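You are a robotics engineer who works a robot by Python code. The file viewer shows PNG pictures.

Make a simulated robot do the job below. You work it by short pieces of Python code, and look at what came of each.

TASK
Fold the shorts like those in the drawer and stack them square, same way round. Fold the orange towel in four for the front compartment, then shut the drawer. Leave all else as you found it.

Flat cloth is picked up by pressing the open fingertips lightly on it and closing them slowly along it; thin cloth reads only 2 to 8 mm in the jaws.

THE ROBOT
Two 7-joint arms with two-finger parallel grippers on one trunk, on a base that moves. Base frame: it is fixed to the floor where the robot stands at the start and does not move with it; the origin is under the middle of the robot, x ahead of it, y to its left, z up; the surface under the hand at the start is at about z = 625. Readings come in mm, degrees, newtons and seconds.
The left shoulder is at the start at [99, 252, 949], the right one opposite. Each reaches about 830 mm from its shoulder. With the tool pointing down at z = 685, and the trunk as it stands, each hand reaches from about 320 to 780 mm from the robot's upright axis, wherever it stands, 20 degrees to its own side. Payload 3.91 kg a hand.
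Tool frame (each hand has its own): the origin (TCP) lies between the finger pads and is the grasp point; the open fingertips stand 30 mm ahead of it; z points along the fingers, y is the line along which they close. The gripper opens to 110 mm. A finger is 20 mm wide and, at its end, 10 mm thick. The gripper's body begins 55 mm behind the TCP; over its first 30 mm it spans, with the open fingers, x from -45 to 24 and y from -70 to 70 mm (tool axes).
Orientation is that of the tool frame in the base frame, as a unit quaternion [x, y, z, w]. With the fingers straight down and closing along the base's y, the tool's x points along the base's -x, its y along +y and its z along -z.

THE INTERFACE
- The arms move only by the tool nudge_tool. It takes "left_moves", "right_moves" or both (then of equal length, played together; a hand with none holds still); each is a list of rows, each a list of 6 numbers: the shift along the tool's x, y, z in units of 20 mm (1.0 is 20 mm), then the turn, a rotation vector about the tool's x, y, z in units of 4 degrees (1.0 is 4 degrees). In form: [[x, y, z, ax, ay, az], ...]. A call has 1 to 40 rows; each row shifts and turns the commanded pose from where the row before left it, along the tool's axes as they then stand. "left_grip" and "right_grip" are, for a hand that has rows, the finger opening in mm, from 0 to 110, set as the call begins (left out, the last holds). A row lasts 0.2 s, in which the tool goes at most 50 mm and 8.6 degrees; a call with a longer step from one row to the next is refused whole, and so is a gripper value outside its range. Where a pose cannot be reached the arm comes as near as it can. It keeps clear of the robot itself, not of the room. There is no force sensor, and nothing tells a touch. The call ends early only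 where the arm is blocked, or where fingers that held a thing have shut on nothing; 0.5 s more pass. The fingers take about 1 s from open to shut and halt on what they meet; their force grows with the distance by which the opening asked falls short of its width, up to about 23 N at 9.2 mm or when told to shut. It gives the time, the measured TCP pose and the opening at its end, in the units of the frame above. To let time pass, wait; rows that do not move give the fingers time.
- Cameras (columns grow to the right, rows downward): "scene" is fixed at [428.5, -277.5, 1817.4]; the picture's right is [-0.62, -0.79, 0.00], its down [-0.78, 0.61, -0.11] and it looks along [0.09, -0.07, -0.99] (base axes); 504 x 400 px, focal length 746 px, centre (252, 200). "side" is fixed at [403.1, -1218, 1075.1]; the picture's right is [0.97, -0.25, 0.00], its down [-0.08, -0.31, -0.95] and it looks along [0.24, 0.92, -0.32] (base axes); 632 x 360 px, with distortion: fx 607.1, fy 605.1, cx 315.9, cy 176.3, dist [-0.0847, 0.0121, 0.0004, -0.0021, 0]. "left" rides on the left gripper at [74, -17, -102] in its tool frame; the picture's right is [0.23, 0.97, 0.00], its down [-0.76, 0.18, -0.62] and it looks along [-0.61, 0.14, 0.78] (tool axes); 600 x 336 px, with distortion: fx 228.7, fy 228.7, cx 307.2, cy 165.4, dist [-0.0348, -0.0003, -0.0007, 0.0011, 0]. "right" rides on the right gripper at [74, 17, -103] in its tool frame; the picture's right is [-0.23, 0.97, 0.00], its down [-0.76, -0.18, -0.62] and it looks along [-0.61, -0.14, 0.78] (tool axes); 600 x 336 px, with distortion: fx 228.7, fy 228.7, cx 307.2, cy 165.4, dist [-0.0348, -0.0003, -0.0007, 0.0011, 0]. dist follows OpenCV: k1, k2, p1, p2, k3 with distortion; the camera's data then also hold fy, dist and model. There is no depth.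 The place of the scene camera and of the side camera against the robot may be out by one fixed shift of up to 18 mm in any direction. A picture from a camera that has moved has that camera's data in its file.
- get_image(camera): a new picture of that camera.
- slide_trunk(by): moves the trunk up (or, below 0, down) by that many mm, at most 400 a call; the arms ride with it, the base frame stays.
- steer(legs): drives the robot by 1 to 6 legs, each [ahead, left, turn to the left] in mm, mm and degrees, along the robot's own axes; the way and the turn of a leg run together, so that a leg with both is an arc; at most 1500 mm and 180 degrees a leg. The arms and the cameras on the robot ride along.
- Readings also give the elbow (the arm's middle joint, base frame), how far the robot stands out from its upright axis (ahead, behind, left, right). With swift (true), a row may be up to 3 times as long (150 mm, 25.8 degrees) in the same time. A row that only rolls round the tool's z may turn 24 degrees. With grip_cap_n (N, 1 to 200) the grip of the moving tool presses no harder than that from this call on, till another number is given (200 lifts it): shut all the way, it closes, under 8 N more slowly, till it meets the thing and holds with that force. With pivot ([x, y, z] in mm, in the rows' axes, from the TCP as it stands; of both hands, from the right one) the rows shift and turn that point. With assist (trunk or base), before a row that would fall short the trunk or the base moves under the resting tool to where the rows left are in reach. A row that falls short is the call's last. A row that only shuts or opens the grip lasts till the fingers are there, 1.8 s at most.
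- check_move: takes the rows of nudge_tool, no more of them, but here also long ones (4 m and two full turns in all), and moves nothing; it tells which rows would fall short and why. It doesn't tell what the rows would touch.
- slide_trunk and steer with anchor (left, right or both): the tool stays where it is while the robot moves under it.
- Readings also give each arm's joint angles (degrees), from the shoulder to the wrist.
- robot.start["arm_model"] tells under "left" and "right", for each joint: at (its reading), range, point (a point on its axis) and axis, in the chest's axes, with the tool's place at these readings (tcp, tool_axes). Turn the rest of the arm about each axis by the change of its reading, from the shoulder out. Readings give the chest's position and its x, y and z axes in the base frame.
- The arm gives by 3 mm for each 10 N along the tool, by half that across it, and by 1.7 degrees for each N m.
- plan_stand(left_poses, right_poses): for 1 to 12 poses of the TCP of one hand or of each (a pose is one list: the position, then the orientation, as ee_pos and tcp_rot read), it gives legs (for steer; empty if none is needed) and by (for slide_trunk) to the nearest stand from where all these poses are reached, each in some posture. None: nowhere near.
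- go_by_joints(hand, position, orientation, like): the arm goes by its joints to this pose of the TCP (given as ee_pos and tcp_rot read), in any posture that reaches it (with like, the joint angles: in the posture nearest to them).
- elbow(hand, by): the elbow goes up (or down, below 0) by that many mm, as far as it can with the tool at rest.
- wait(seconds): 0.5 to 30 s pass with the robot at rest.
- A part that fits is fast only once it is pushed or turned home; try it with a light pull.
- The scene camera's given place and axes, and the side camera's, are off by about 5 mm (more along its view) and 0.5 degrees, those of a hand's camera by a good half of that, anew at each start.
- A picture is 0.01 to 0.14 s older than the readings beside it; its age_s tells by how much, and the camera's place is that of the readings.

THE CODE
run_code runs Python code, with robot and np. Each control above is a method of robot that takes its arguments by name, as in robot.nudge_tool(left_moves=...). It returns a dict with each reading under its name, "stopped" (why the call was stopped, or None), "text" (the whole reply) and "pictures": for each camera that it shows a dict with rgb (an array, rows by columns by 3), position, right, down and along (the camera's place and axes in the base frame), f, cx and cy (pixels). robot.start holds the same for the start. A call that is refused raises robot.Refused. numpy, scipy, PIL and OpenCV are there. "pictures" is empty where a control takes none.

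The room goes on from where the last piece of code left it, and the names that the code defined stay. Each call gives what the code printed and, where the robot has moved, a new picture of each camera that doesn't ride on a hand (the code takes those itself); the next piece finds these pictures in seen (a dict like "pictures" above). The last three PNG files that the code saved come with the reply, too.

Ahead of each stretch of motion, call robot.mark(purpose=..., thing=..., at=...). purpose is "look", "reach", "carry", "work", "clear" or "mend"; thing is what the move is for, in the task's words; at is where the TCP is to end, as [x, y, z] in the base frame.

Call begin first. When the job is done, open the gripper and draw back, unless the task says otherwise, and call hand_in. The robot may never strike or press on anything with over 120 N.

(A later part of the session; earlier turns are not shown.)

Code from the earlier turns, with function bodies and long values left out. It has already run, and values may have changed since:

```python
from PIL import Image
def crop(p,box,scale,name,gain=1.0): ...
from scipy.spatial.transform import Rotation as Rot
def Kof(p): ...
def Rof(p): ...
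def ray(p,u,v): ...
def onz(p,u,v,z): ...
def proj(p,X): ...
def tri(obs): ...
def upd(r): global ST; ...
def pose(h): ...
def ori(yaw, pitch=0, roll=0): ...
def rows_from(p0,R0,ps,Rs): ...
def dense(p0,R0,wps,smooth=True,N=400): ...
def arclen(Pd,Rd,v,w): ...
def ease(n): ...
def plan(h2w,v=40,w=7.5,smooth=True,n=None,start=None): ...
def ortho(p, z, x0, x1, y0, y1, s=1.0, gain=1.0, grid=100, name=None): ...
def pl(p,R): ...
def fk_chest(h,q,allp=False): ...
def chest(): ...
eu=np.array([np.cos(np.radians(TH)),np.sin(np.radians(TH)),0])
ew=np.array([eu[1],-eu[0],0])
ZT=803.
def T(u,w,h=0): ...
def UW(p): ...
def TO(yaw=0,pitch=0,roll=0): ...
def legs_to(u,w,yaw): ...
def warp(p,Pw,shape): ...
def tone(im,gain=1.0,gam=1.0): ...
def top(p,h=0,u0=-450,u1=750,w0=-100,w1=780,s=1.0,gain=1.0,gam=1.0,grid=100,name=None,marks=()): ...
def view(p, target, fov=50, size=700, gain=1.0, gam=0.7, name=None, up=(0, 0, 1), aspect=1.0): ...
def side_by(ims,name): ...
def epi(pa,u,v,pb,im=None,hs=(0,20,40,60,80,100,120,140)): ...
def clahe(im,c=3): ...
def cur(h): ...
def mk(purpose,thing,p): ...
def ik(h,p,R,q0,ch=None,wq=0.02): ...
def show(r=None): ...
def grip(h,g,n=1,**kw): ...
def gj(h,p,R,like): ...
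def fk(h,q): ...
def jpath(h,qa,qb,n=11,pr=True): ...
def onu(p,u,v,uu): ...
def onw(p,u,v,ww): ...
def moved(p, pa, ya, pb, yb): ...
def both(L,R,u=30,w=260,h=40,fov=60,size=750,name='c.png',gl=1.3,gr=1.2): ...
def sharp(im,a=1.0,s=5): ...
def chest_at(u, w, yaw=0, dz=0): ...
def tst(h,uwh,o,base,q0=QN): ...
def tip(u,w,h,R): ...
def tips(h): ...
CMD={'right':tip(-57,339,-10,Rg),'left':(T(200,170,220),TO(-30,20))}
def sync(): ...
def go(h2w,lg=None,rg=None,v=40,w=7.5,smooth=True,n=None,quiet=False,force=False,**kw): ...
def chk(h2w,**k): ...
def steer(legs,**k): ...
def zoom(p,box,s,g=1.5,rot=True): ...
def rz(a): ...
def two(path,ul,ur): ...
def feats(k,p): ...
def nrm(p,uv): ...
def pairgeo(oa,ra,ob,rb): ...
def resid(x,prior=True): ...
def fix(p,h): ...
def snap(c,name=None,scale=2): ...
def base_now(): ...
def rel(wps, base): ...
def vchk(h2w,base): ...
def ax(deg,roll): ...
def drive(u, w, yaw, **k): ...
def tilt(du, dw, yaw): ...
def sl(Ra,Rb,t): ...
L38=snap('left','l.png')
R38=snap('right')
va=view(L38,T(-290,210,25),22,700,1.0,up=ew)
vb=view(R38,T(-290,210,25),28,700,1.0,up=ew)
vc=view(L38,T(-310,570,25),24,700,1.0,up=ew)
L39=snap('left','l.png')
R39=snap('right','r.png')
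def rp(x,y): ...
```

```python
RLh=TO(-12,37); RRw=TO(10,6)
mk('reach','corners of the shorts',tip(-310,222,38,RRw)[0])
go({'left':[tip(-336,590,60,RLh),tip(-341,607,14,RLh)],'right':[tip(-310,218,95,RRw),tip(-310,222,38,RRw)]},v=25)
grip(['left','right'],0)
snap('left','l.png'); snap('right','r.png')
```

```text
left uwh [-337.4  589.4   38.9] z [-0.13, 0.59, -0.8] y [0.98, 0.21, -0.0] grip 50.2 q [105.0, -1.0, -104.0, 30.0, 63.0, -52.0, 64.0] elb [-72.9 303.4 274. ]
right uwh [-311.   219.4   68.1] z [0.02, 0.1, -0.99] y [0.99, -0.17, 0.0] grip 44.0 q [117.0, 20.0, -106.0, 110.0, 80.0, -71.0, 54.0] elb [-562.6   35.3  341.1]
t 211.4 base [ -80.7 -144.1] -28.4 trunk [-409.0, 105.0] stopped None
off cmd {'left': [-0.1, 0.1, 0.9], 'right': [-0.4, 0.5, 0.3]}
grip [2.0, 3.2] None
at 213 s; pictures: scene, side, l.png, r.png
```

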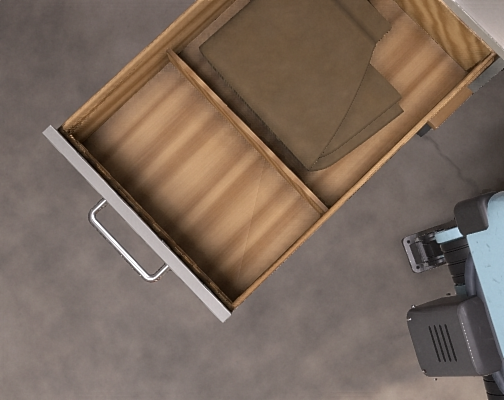

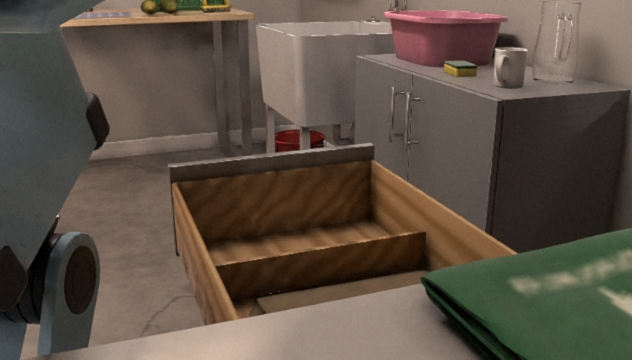

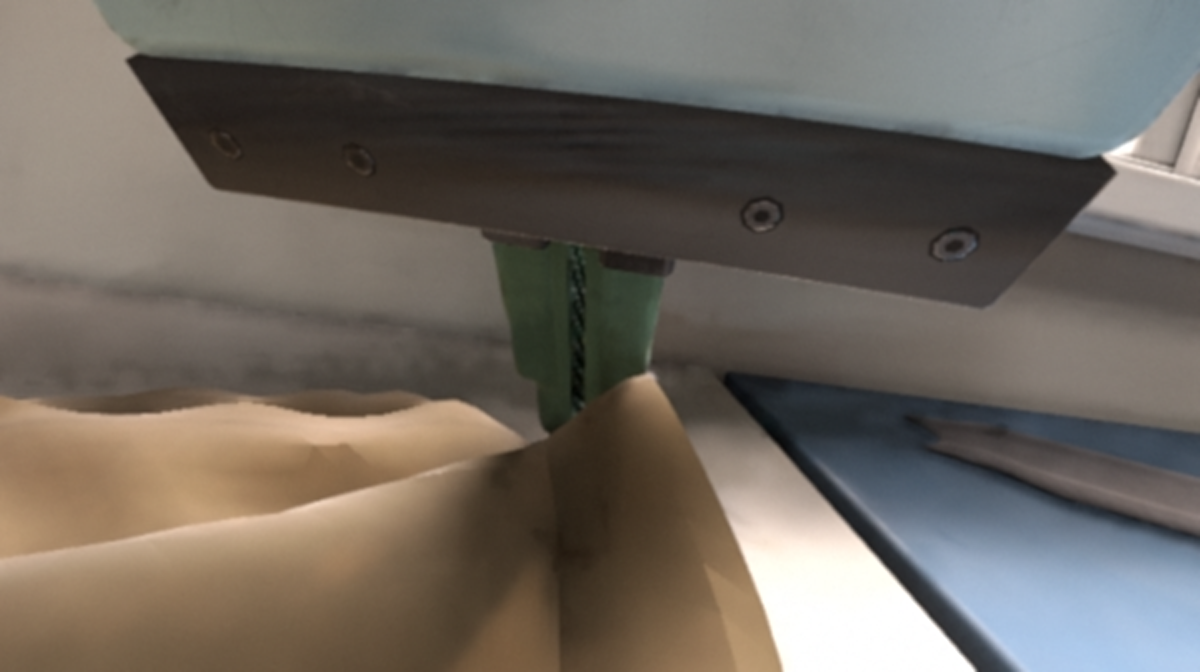

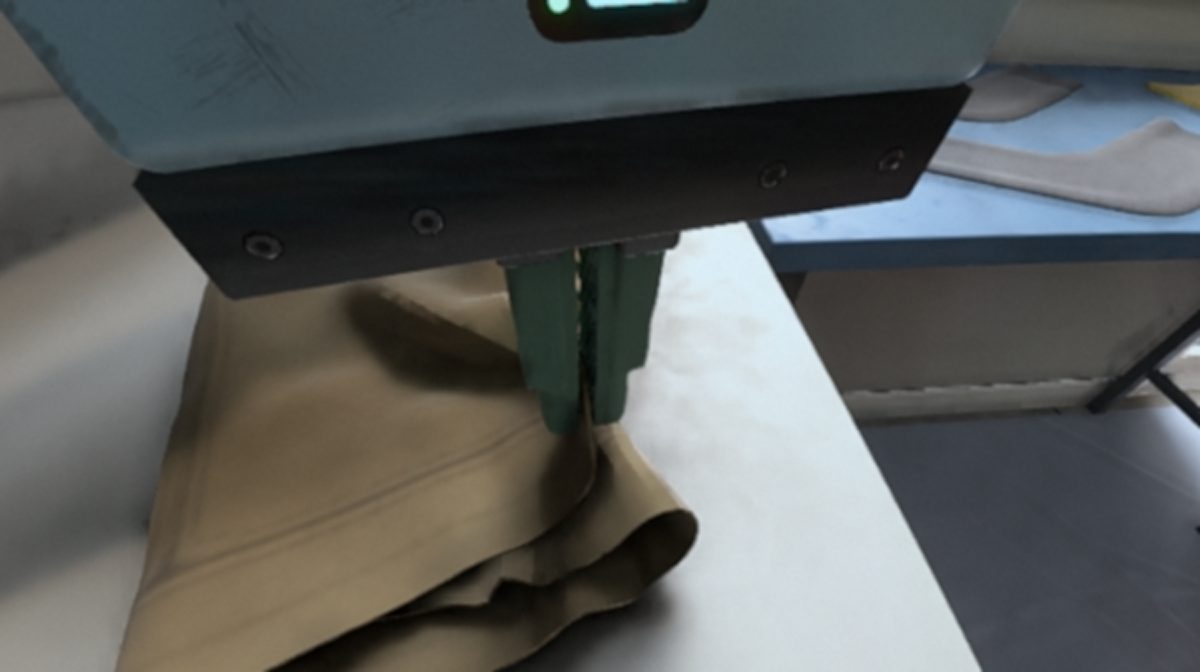

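```python
RR2=ax(18,55)*TO(18,8); RL2=ax(5,15)*TO(-8,48)
mk('work','corners of the shorts',tip(-318,188,32,RR2)[0])
go({'left':[tip(-312,628,24,RL2)],'right':[tip(-316,200,48,sl(RRw,RR2,.5)),tip(-318,188,32,RR2)]},v=12,w=7)
snap('left','l.png'); snap('right','r.png')
```

```text
left uwh [-314.5  606.5   44.6] z [0.07, 0.72, -0.69] y [0.96, 0.14, 0.25] grip 2.0 q [103.0, -8.0, -110.0, 19.0, 55.0, -57.0, 63.0] elb [-103.5  277.   261.9]
right uwh [-342.5  192.    49.3] z [0.82, -0.12, -0.57] y [0.54, -0.18, 0.82] grip 3.2 q [92.0, 37.0, -88.0, 92.0, 128.0, -68.0, -5.0] elb [-611.7  -62.   228.9]
t 215.0 base [ -80.7 -144.1] -28.4 trunk [-409.0, 105.0] stopped None
off cmd {'left': [-0.3, 0.1, -0.1], 'right': [-0.0, 0.4, 0.3]}
at 215 s; pictures: scene, side, l.png, r.png
```

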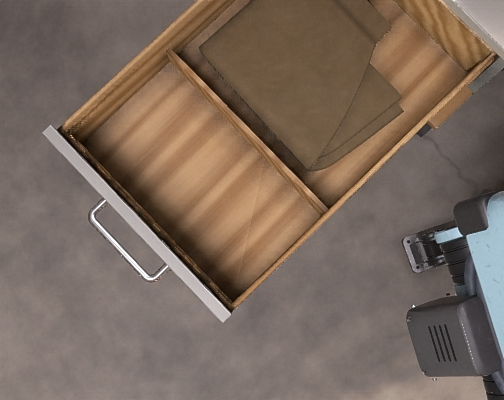

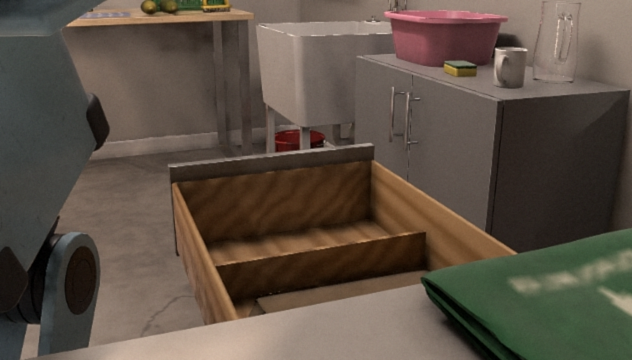

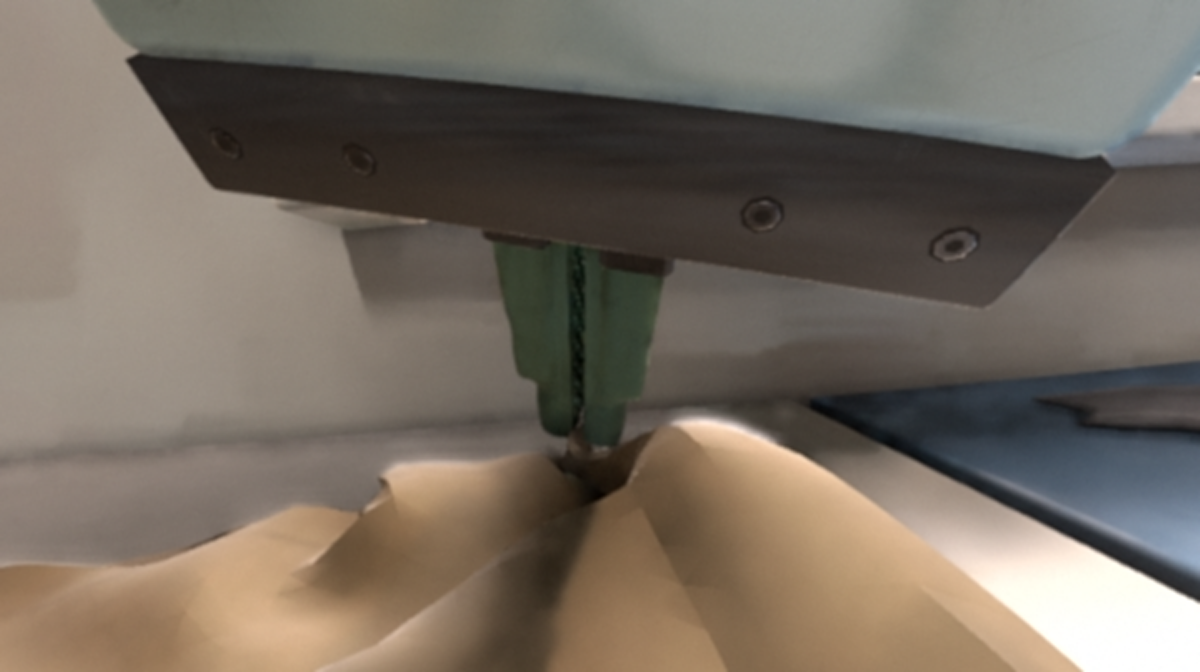

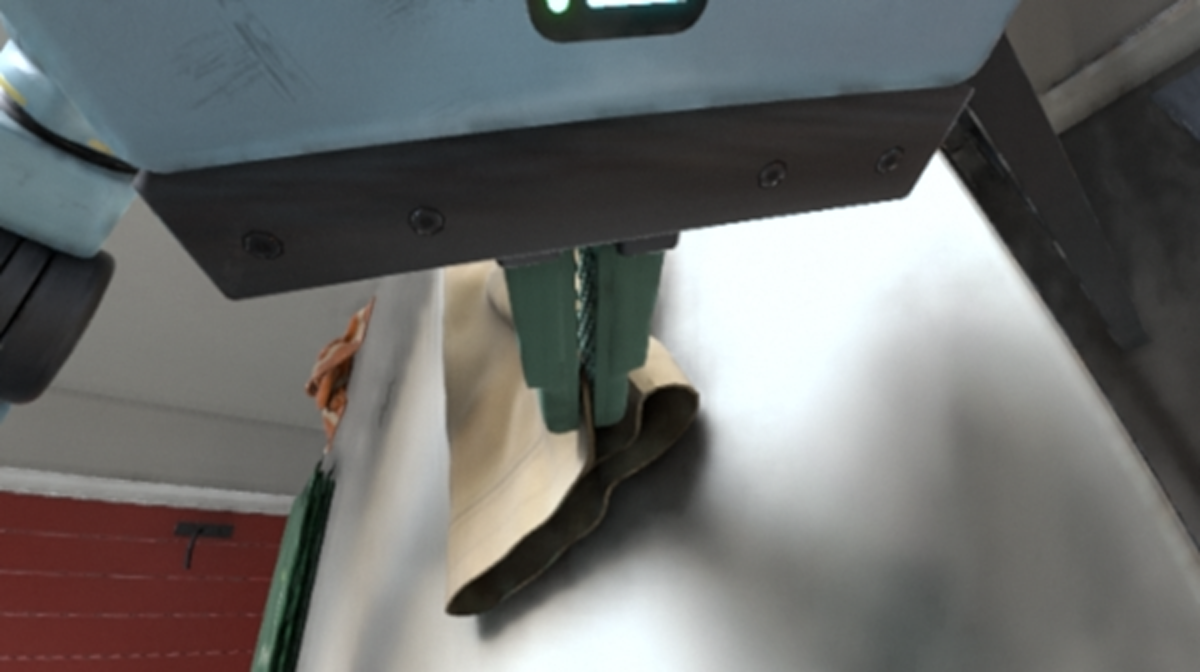

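```python
grip(['left','right'],24)
mk('clear','shorts',T(-300,230,300))
pr,Rr=CMD['right']; pl_,Rl=CMD['left']
go({'left':[(pl_+np.array([0,0,60])-Rl.apply([0,0,15]),Rl),(T(-110,400,330),TO(-70,-2))],'right':[(pr-Rr.apply([0,0,45])+np.array([0,0,8]),Rr),(T(-330,210,300),TO(45,0))]},lg=100,rg=60)
L40=snap('left','l.png'); R40=snap('right')
side_by([top(L40,10,-420,40,60,700,1.6,gam=.8,grid=50),top(R40,10,-420,40,60,700,1.6,gam=.8,grid=50)],'b.png')
```

```text
grip [24.0, 24.2] None
left uwh [-109.9  400.1  330.5] z [0.03, -0.01, -1.0] y [0.34, 0.94, -0.0] grip 100.0 q [139.0, 43.0, -90.0, 97.0, 109.0, -105.0, 14.0] elb [177.1 345.7 442.8]
right uwh [-330.4  210.8  299.9] z [0.0, 0.0, -1.0] y [0.71, -0.71, 0.0] grip 60.2 q [135.0, 22.0, -87.0, 104.0, 110.0, -96.0, 10.0] elb [-562.    11.3  448.9]
t 218.9 base [ -80.7 -144.1] -28.4 trunk [-409.0, 105.0] stopped None
off cmd {'left': [0.1, 0.1, 0.5], 'right': [-0.4, 0.8, -0.1]}
at 219 s; pictures: scene, side, l.png, b.png
```

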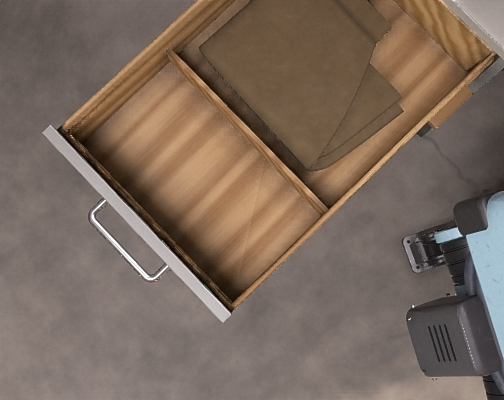

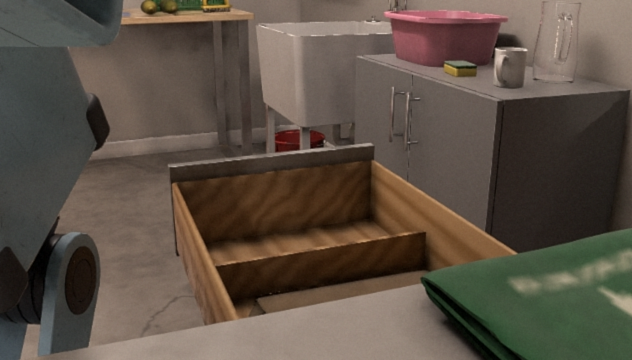

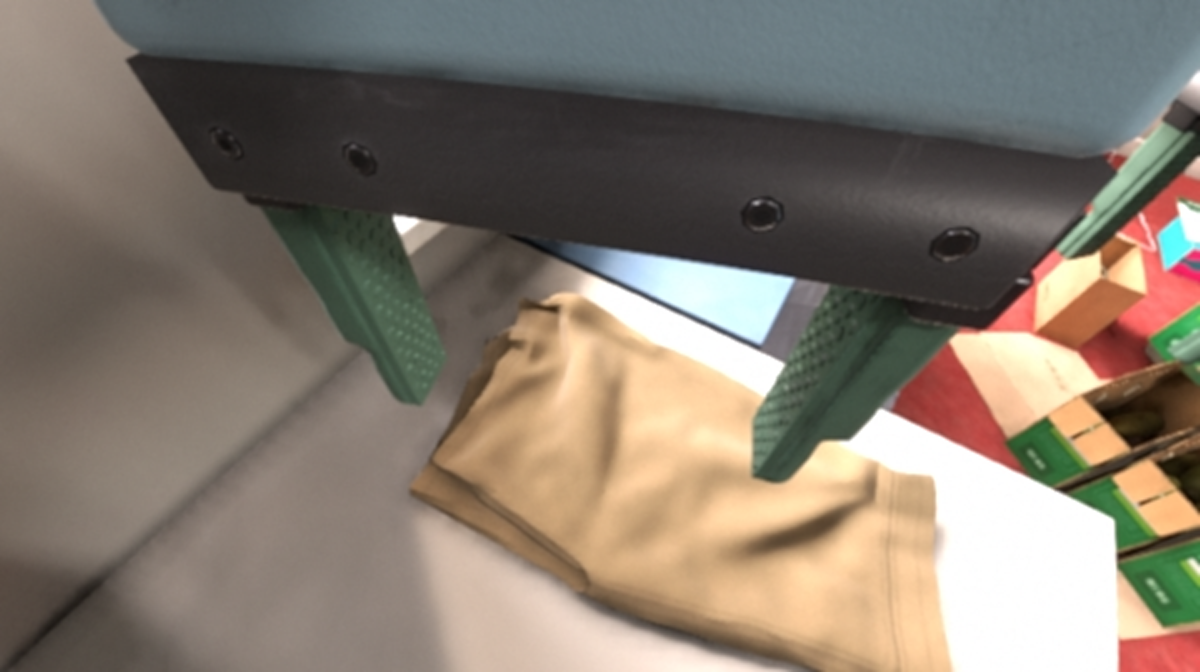

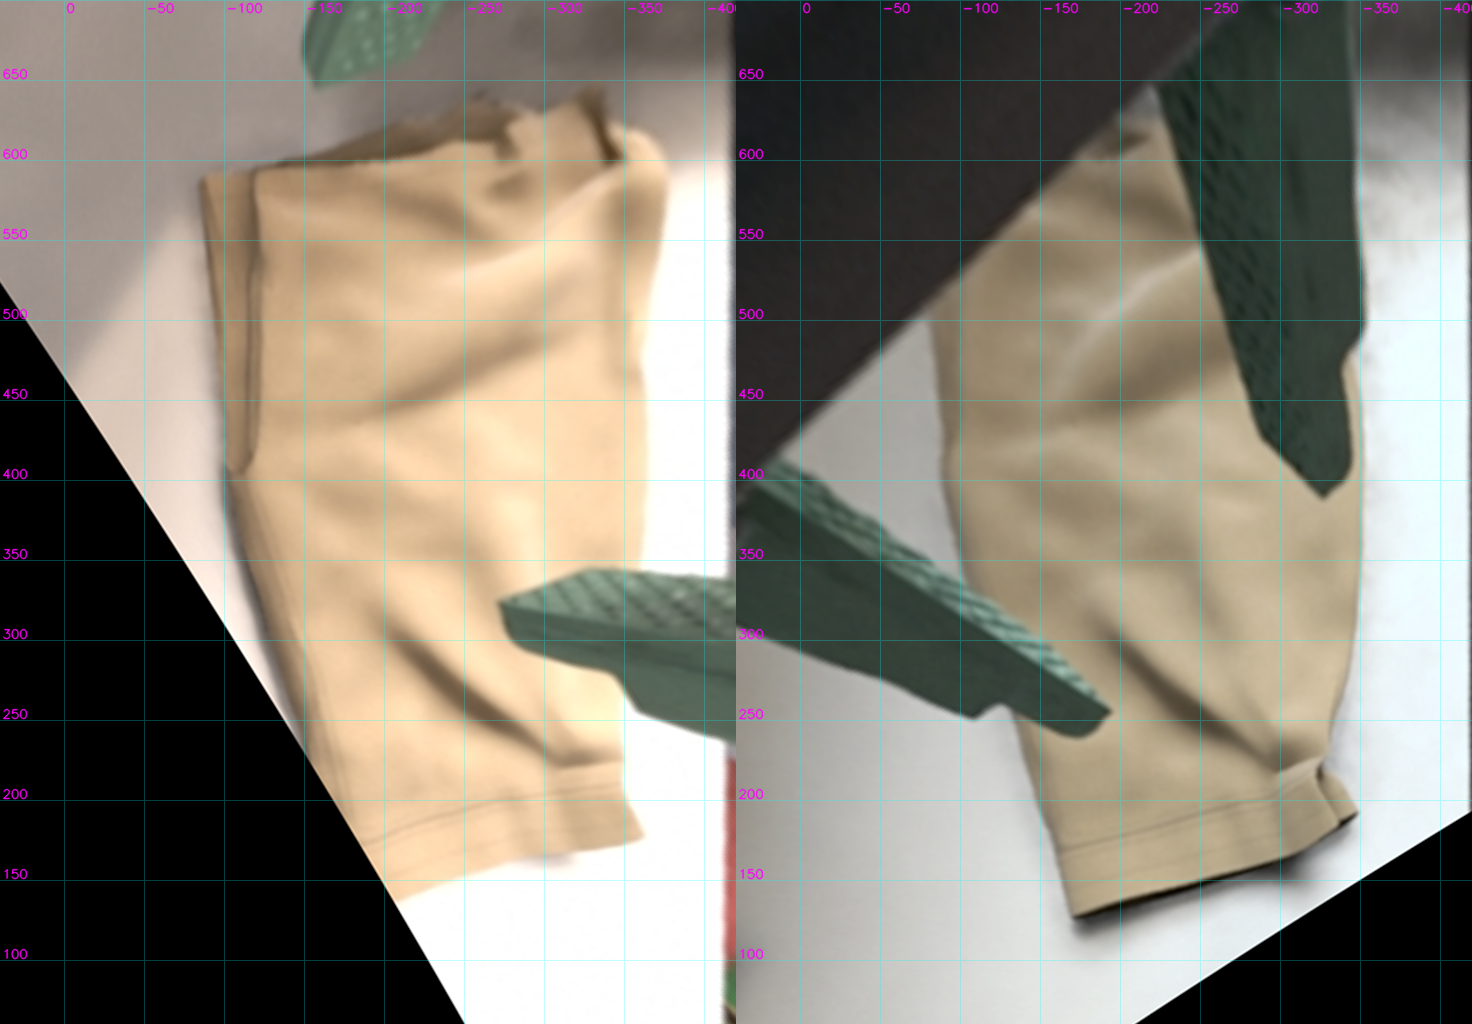

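```python
def flat(pitch,sgn=1,yaw=0,splay=0):
    # closing direction in the upright plane of the heading; sgn picks the camera's side (+1: camera on the +u side)
    return TO(yaw,pitch)*rz(90*sgn)*Rot.from_euler('y',splay,degrees=True)
print(np.round([flat(70,1).apply([1,0,0])@eu],2))
for base in[(-60,-340,0),(-60,-380,0),(-20,-360,0),(-60,-420,0)]:
    for sg in(-1,):
        vchk({'right':[tip(-237,212,5,TO(17)),tip(-215,17,5,TO(0)),tip(-215,-30,120,flat(30,sg)),tip(-215,-70,25,flat(65,sg)),tip(-215,-6,5,flat(65,sg))]},base)
        q=tst('right',UW(tip(-215,-70,25,flat(65,sg))[0]).round(),(0,65),base)
```

```text
[1.]
(-60, -340, 0) 31 right hand would fall short: row 19, 20, 21, 22, 23, 24, 25 (row 19: joint 4 at its end (1 is at the shoulder); short by 9.0 mm and 5.0 degrees; another posture of the arm reaches the last pose; with assist the robot looks for a place from which the rows are in reach)
right [-215.  -97.   38.] (0, 65) (-60, -340, 0) err 17.0 [51.0, 38.0, -114.0, 142.0, -60.0, -113.0, 90.0] [-496.0, -171.0, 84.0]
(-60, -380, 0) 31 right hand would fall short: row 22, 23, 24, 25, 26, 27, 28, 29 (row 22: joint 4 at its end (1 is at the shoulder); short by 13.0 mm and 8.0 degrees; another posture of the arm reaches the last pose; with assist the robot looks for a place from which the rows are in reach)
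right [-215.  -97.   38.] (0, 65) (-60, -380, 0) err 13.9 [62.0, 38.0, -115.0, 142.0, -48.0, -113.0, 95.0] [-496.0, -163.0, 109.0]
(-20, -360, 0) 31 right hand would fall short: row 19, 20, 21, 22, 23, 24, 25, 26, 27, 28 (row 19: joint 4 at its end (1 is at the shoulder); short by 4.0 mm and 2.0 degrees; another posture of the arm reaches the last pose; with assist the robot looks for a place from which the rows are in reach)
right [-215.  -97.   38.] (0, 65) (-20, -360, 0) err 26.0 [64.0, 44.0, -125.0, 142.0, -55.0, -113.0, 102.0] [-486.0, -153.0, 130.0]
(-60, -420, 0) 31 right hand would fall short: row 24, 25, 26, 27, 28, 29 (row 24: joint 4 at its end (1 is at the shoulder); short by 4.0 mm and 3.0 degrees; another posture of the arm reaches the last pose; with assist the robot looks for a place from which the rows are in reach)
right [-215.  -97.   38.] (0, 65) (-60, -420, 0) err 5.7 [76.0, 38.0, -119.0, 142.0, -34.0, -112.0, 103.0] [-495.0, -154.0, 150.0]
at 219 s; pictures: scene, side
```

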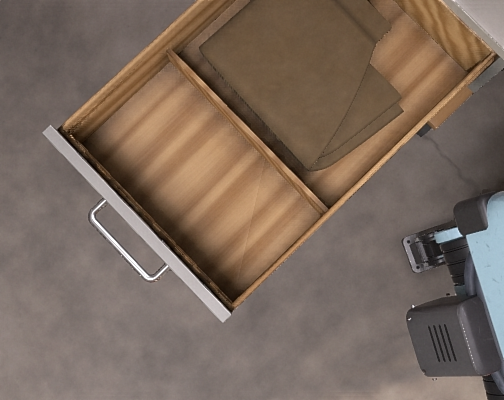

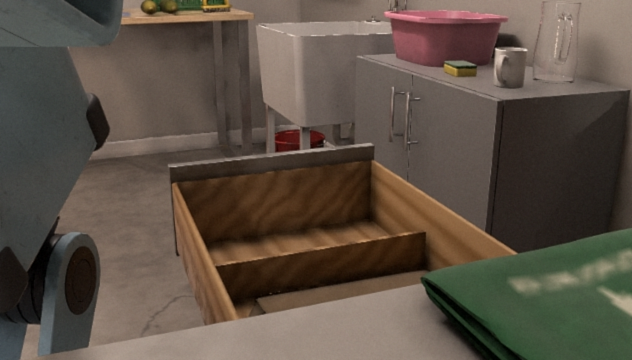

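```python
mk('reach','shorts',tip(-237,212,3,TO(17))[0])
go({'left':[(T(-40,330,330),TO(-70,-2))],'right':[(T(-330,270,250),TO(-8,0))]},rg=90,quiet=True)
drive(-70,-300,0)
go({'right':[tip(-237,212,70,TO(17)),tip(-237,212,1.5,TO(17))],'left':[(T(-20,200,330),TO(-70,-2))]},v=35)
snap('right','r.png')
```

```text
left uwh [187.2  97.1 330.5] z [0.02, -0.02, -1.0] y [0.74, 0.67, 0.0] grip 100.0 q [142.0, 56.0, -88.0, 118.0, 115.0, -105.0, 24.0] elb [440.8 -44.6 437.1]
right uwh [-97.2 180.2 250.5] z [0.0, -0.0, -1.0] y [0.94, -0.35, 0.0] grip 90.2 q [134.0, 16.0, -96.0, 92.0, 107.0, -88.0, 55.0] elb [-386.5   73.3  440.9]
t 223.3 base [ -71.3 -299.2] -0.5 trunk [-409.0, 105.0] stopped None
left uwh [-20.7 199.6 329.4] z [0.03, -0.01, -1.0] y [0.34, 0.94, 0.0] grip 100.0 q [137.0, 17.0, -88.0, 84.0, 109.0, -102.0, -0.0] elb [246.1  71.2 459.1]
right uwh [-236.7  212.9   35.8] z [0.01, -0.0, -1.0] y [0.96, -0.29, 0.01] grip 90.2 q [115.0, 33.0, -109.0, 95.0, 88.0, -70.0, 45.0] elb [-480.9   53.7  329. ]
t 225.9 base [ -71.4 -299.5] -0.5 trunk [-409.0, 105.0] stopped None
off cmd {'right': [0.3, 0.9, 4.3], 'left': [-0.7, -0.4, -0.6]}
at 226 s; pictures: scene, side, r.png
```

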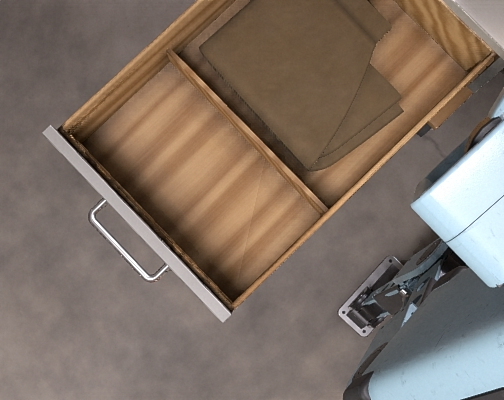

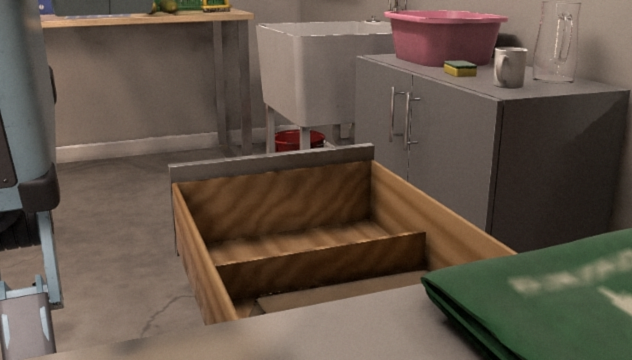

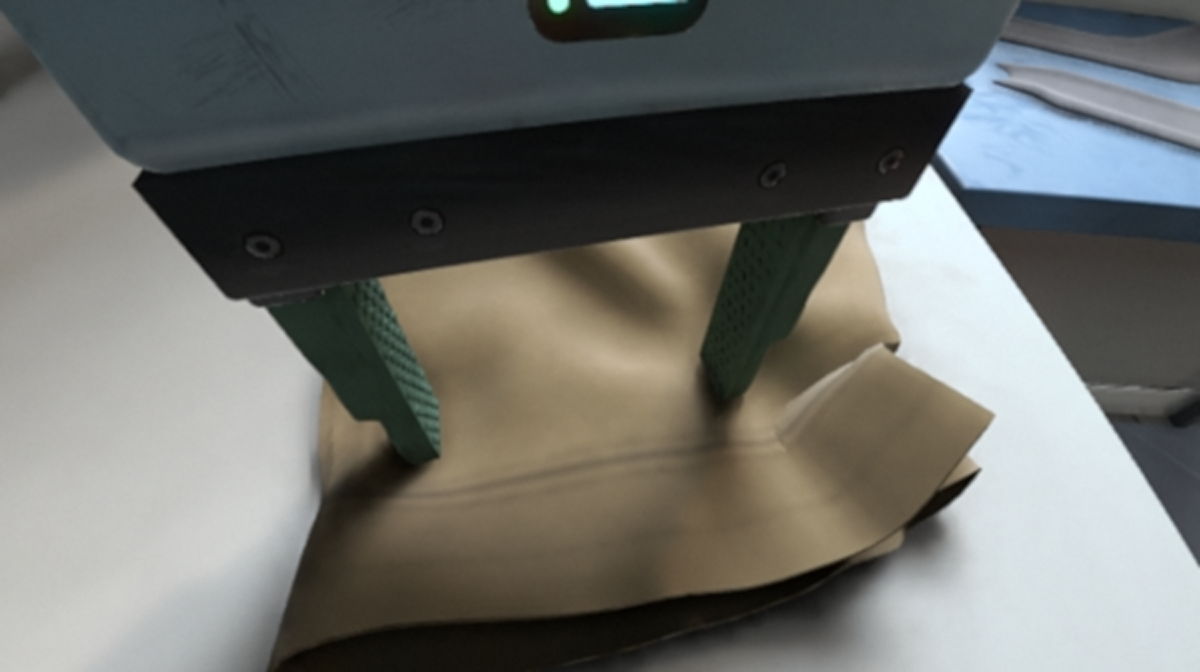

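```python
import inspect
show()
L=snap('left','L.png')
Sd=snap('side','Sd.png')
```

```text
left uwh [-20.7 199.6 329.4] z [0.03, -0.01, -1.0] y [0.34, 0.94, 0.0] grip 100.0 q [137.0, 17.0, -88.0, 84.0, 109.0, -102.0, -0.0] elb [246.1  71.2 459.1]
right uwh [-236.7  212.9   35.8] z [0.01, -0.0, -1.0] y [0.96, -0.29, 0.01] grip 90.2 q [115.0, 33.0, -109.0, 95.0, 88.0, -70.0, 45.0] elb [-480.9   53.7  329. ]
t 225.9 base [ -71.4 -299.5] -0.5 trunk [-409.0, 105.0] stopped None
at 227 s; pictures: L.png, Sd.png
```

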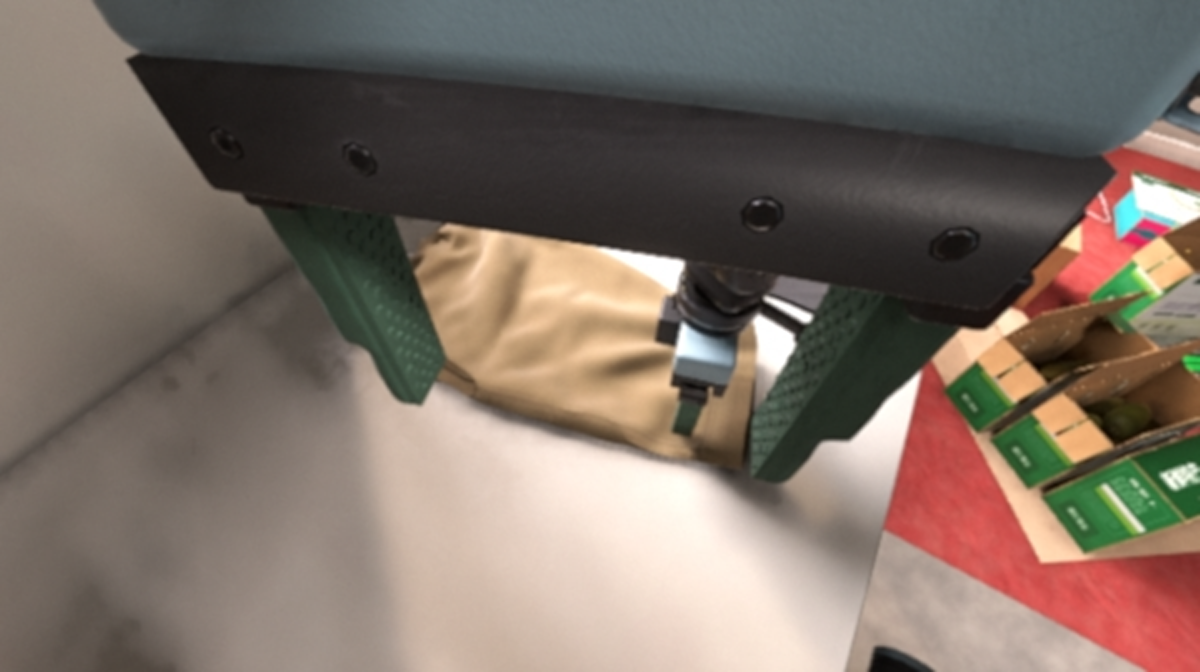

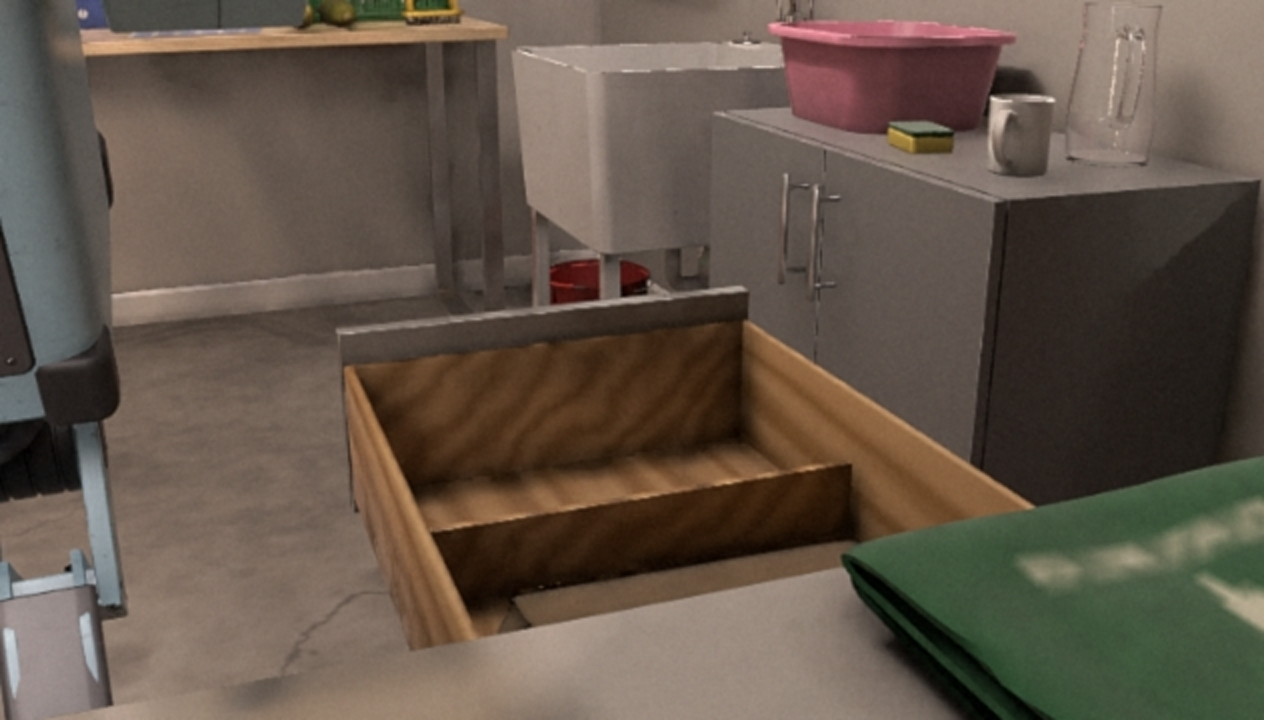

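```python
wp=tip(-215,17,1.5,TO(0))
mk('work','shorts',wp[0])
mid=tip(-226,115,1.5,TO(8))
go({'right':[mid,wp]},v=22)
L=snap('left','L.png'); R_=snap('right','R.png')
top(L,h=5,u0=-450,u1=100,w0=-100,w1=600,s=1.2,name='t.png')
```

```text
left uwh [-20.3 199.9 329.5] z [0.03, -0.01, -1.0] y [0.34, 0.94, 0.0] grip 100.0 q [136.0, 17.0, -88.0, 84.0, 109.0, -101.0, -0.0] elb [247.   71.4 460.1]
right uwh [-214.    19.    35.1] z [0.01, 0.01, -1.0] y [1.0, -0.0, 0.01] grip 90.2 q [113.0, 38.0, -114.0, 135.0, 70.0, -74.0, 99.0] elb [-509.3   35.7  320.1]
t 229.1 base [ -71.4 -299.5] -0.5 trunk [-409.0, 105.0] stopped None
off cmd {'right': [1.0, 2.0, 3.6]}
at 229 s; pictures: scene, side, L.png, R.png, t.png
```

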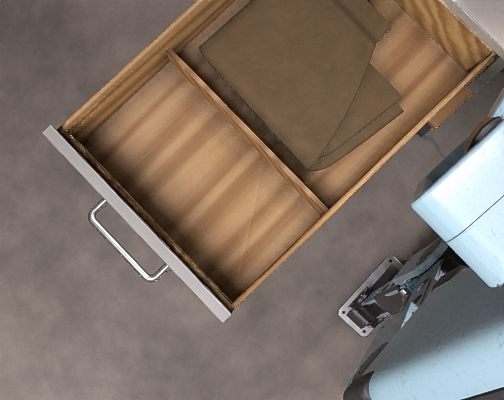

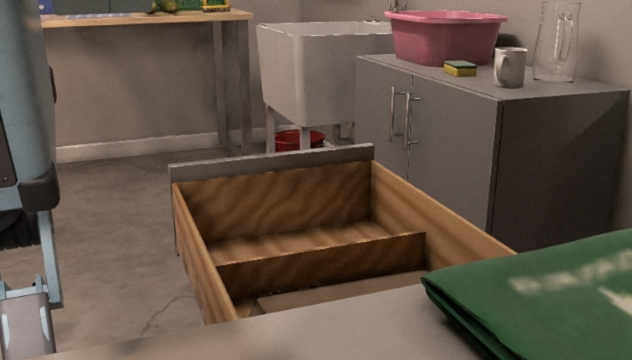

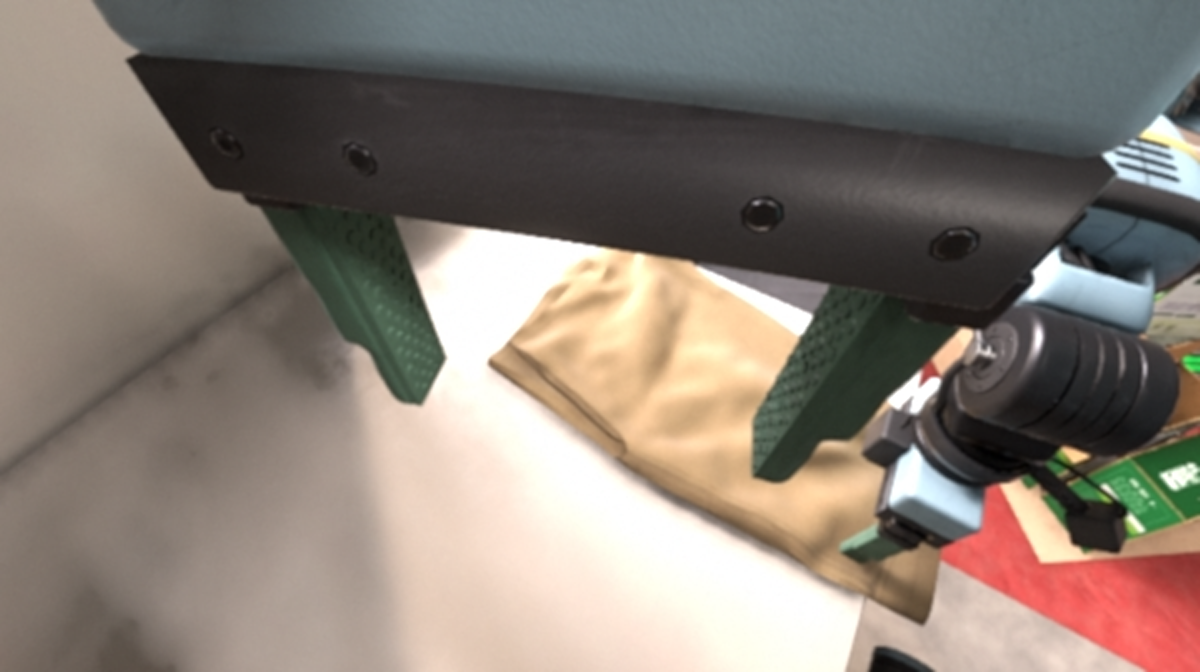

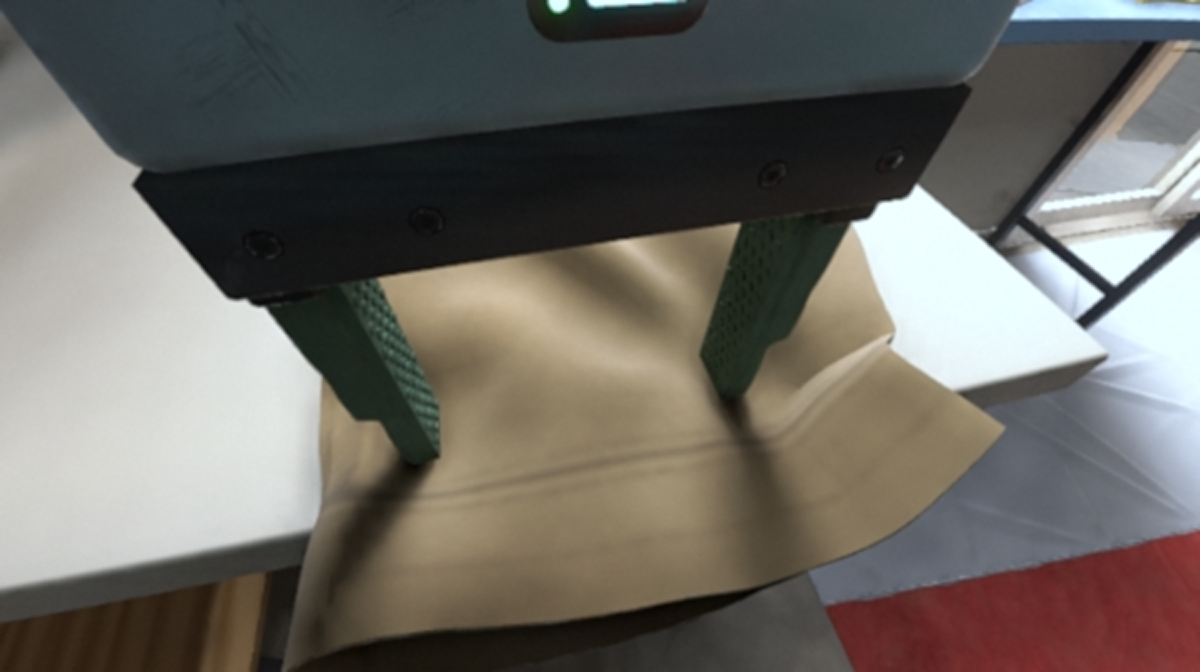

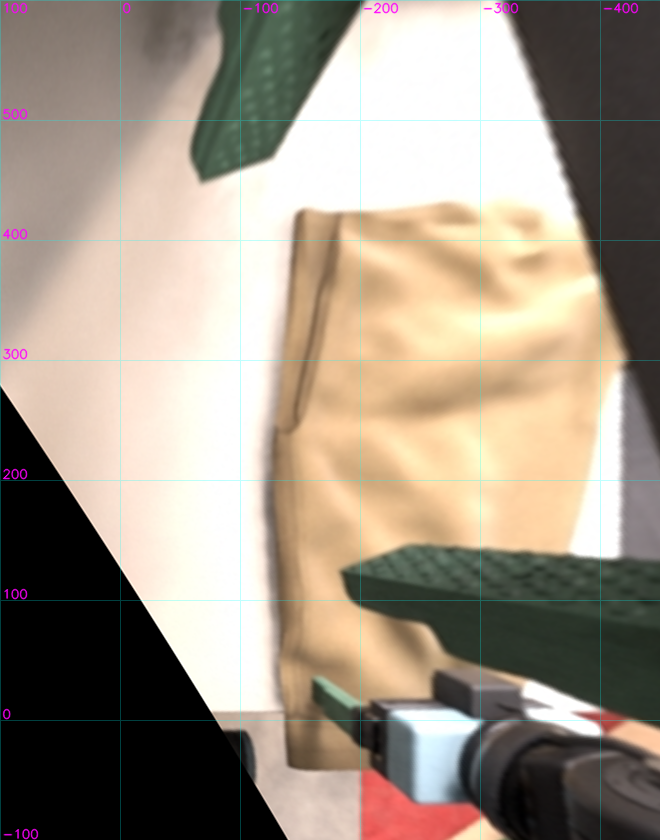

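```python
top(R_,h=8,u0=-450,u1=-50,w0=-120,w1=120,s=2.5,grid=50,name='t.png',gam=.7)
top(R_,h=0,u0=-450,u1=-50,w0=-120,w1=120,s=2.5,grid=50,name='t2.png',gam=.7)
```

```text
at 229 s; pictures: t.png, t2.png
```

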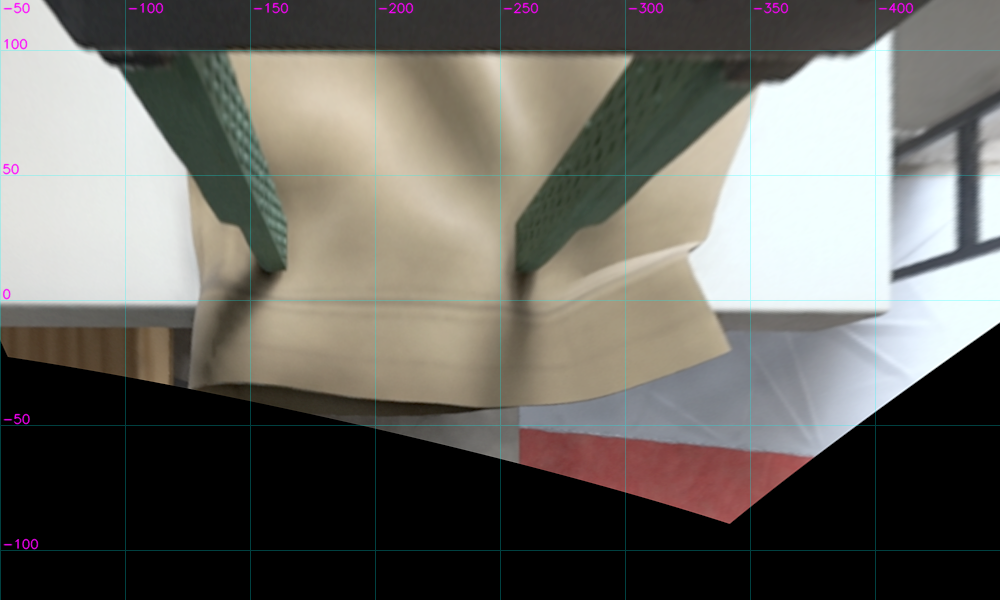

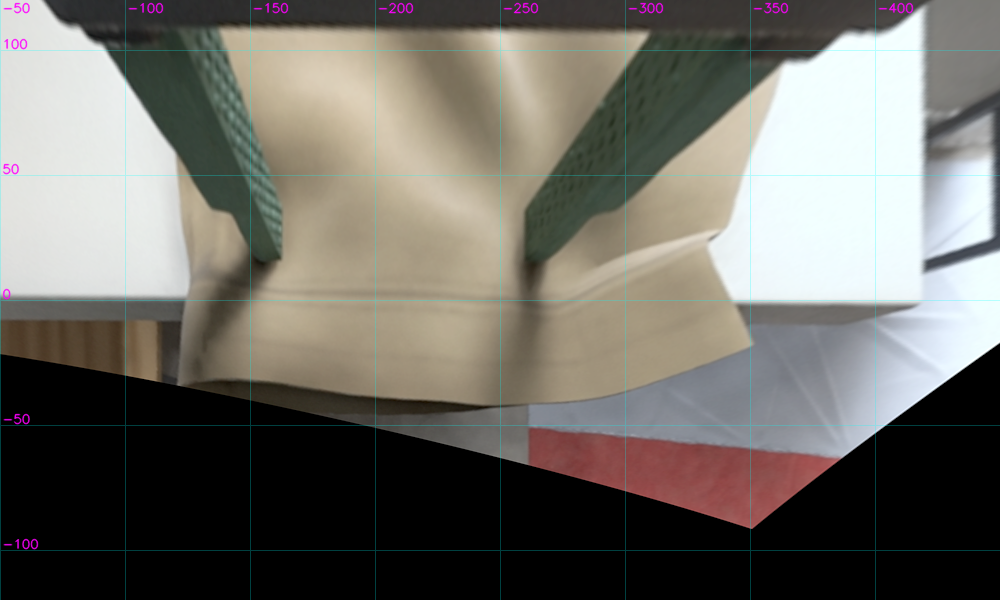

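```python
ug=-238
for base in [(-71,-440,0),(-71,-480,0),(-120,-480,0),(-20,-450,0)]:
    dw=base[1]+299.5; du=base[0]+71.4
    for sg in (-1,):
        wps=[tip(-215+du,10+dw,70,TO(0)),tip(ug,-70,35,flat(60,sg)),tip(ug,-6,5,flat(60,sg)),tip(ug,-110,215,flat(25,sg)),tip(ug,90,150,flat(0,sg)),tip(ug,190,15,flat(-15,sg))]
        a=plan({'right':rel(wps,base)},start=CMD,v=49,w=8.5,smooth=False); rows=np.array(a['right_moves']); 
        r=robot.check_move(right_moves=rows[:40].tolist()); print(base,len(rows),r['text'][:500])
Lp=L
for xy in [(940,400),(1045,560),(1060,300),(1200,520)]:
    print(xy, np.round(UW(onz(L,*rp(*xy),0))) if True else None)
```

```text
(-71, -440, 0) 30 right hand would fall short: row 7, 8, 9, 10, 11, 12, 13, 14, 18, 19, 20, 21, 29, 30 (row 7: joint 4 at its end (1 is at the shoulder); short by 3.0 mm and 6.0 degrees; another posture of the arm reaches the last pose; with assist the robot looks for a place from which the rows are in reach)
(-71, -480, 0) 30 right hand would fall short: row 18, 19, 20, 21, 28, 29, 30 (row 18: joint 4 at its end (1 is at the shoulder); short by 7.0 mm and 1.0 degrees; the last pose is in reach with the trunk moved by -200.0 mm; with assist the robot looks for a place from which the rows are in reach)
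(-120, -480, 0) 30 right hand would fall short: row 20, 21, 28, 29, 30 (row 20: joint 4 at its end (1 is at the shoulder); short by 49.0 mm and 7.0 degrees; the last pose is in reach with the trunk moved by -250.0 mm; with assist the robot looks for a place from which the rows are in reach)
(-20, -450, 0) 30 right hand would fall short: row 6, 7, 8, 9, 10, 11, 12, 13, 14, 30 (row 6: joint 4 at its end (1 is at the shoulder); short by 5.0 mm and 5.0 degrees; the last pose is in reach with the trunk moved by -50.0 mm; with assist the robot looks for a place from which the rows are in reach)
(940, 400) [-1139.  -362.  -803.]
(1045, 560) [-785. -673. -803.]
(1060, 300) [-1851.  -693.  -803.]
(1200, 520) [-1133. -1062.  -803.]
at 229 s; pictures: scene, side
```

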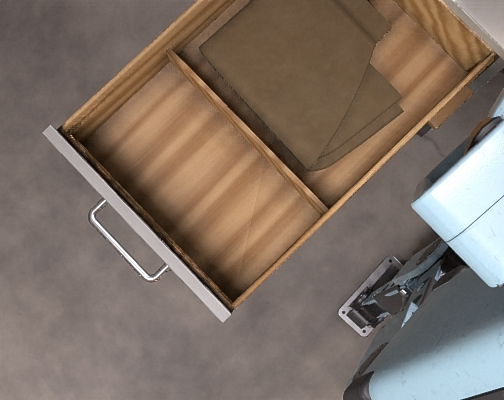

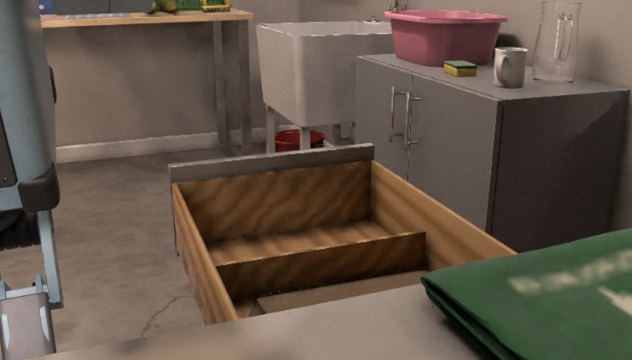

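```python
mk('reach','shorts',tip(ug,-6,5,flat(60,-1))[0])
go({'right':[tip(-217,25,50,TO(0,0,-8))]},quiet=True)
drive(-71,-490,0)
F=flat(60,-1)
go({'right':[tip(ug,-70,38,F)]},rg=76)
R_=snap('right','R.png'); L=snap('left','L.png')
```

```text
left uwh [-14.2  10.2 329.9] z [0.03, -0.01, -1.0] y [0.36, 0.93, 0.0] grip 100.0 q [136.0, 17.0, -88.0, 84.0, 109.0, -101.0, -0.0] elb [ 251.5 -121.1  459.8]
right uwh [-209.  -162.    79.9] z [-0.14, -0.0, -0.99] y [0.99, -0.02, -0.14] grip 90.2 q [119.0, 33.0, -110.0, 134.0, 81.0, -83.0, 100.0] elb [-478.2 -130.1  350.9]
t 232.2 base [ -70.8 -485.5] 0.2 trunk [-410.0, 105.0] stopped None
left uwh [-14.4  10.5 329.6] z [0.03, -0.01, -1.0] y [0.36, 0.93, 0.0] grip 100.0 q [136.0, 17.0, -88.0, 84.0, 109.0, -101.0, -0.0] elb [ 251.5 -121.1  459.8]
right uwh [-238.7  -95.6   53.3] z [-0.0, 0.87, -0.5] y [-0.0, -0.5, -0.87] grip 76.2 q [119.0, 22.0, -147.0, 141.0, 2.0, -102.0, 51.0] elb [-430.1 -110.   336.9]
t 235.6 base [ -70.8 -485.8] 0.2 trunk [-410.0, 105.0] stopped None
off cmd {'right': [-0.7, 0.4, 0.3]}
at 236 s; pictures: scene, side, R.png, L.png
```

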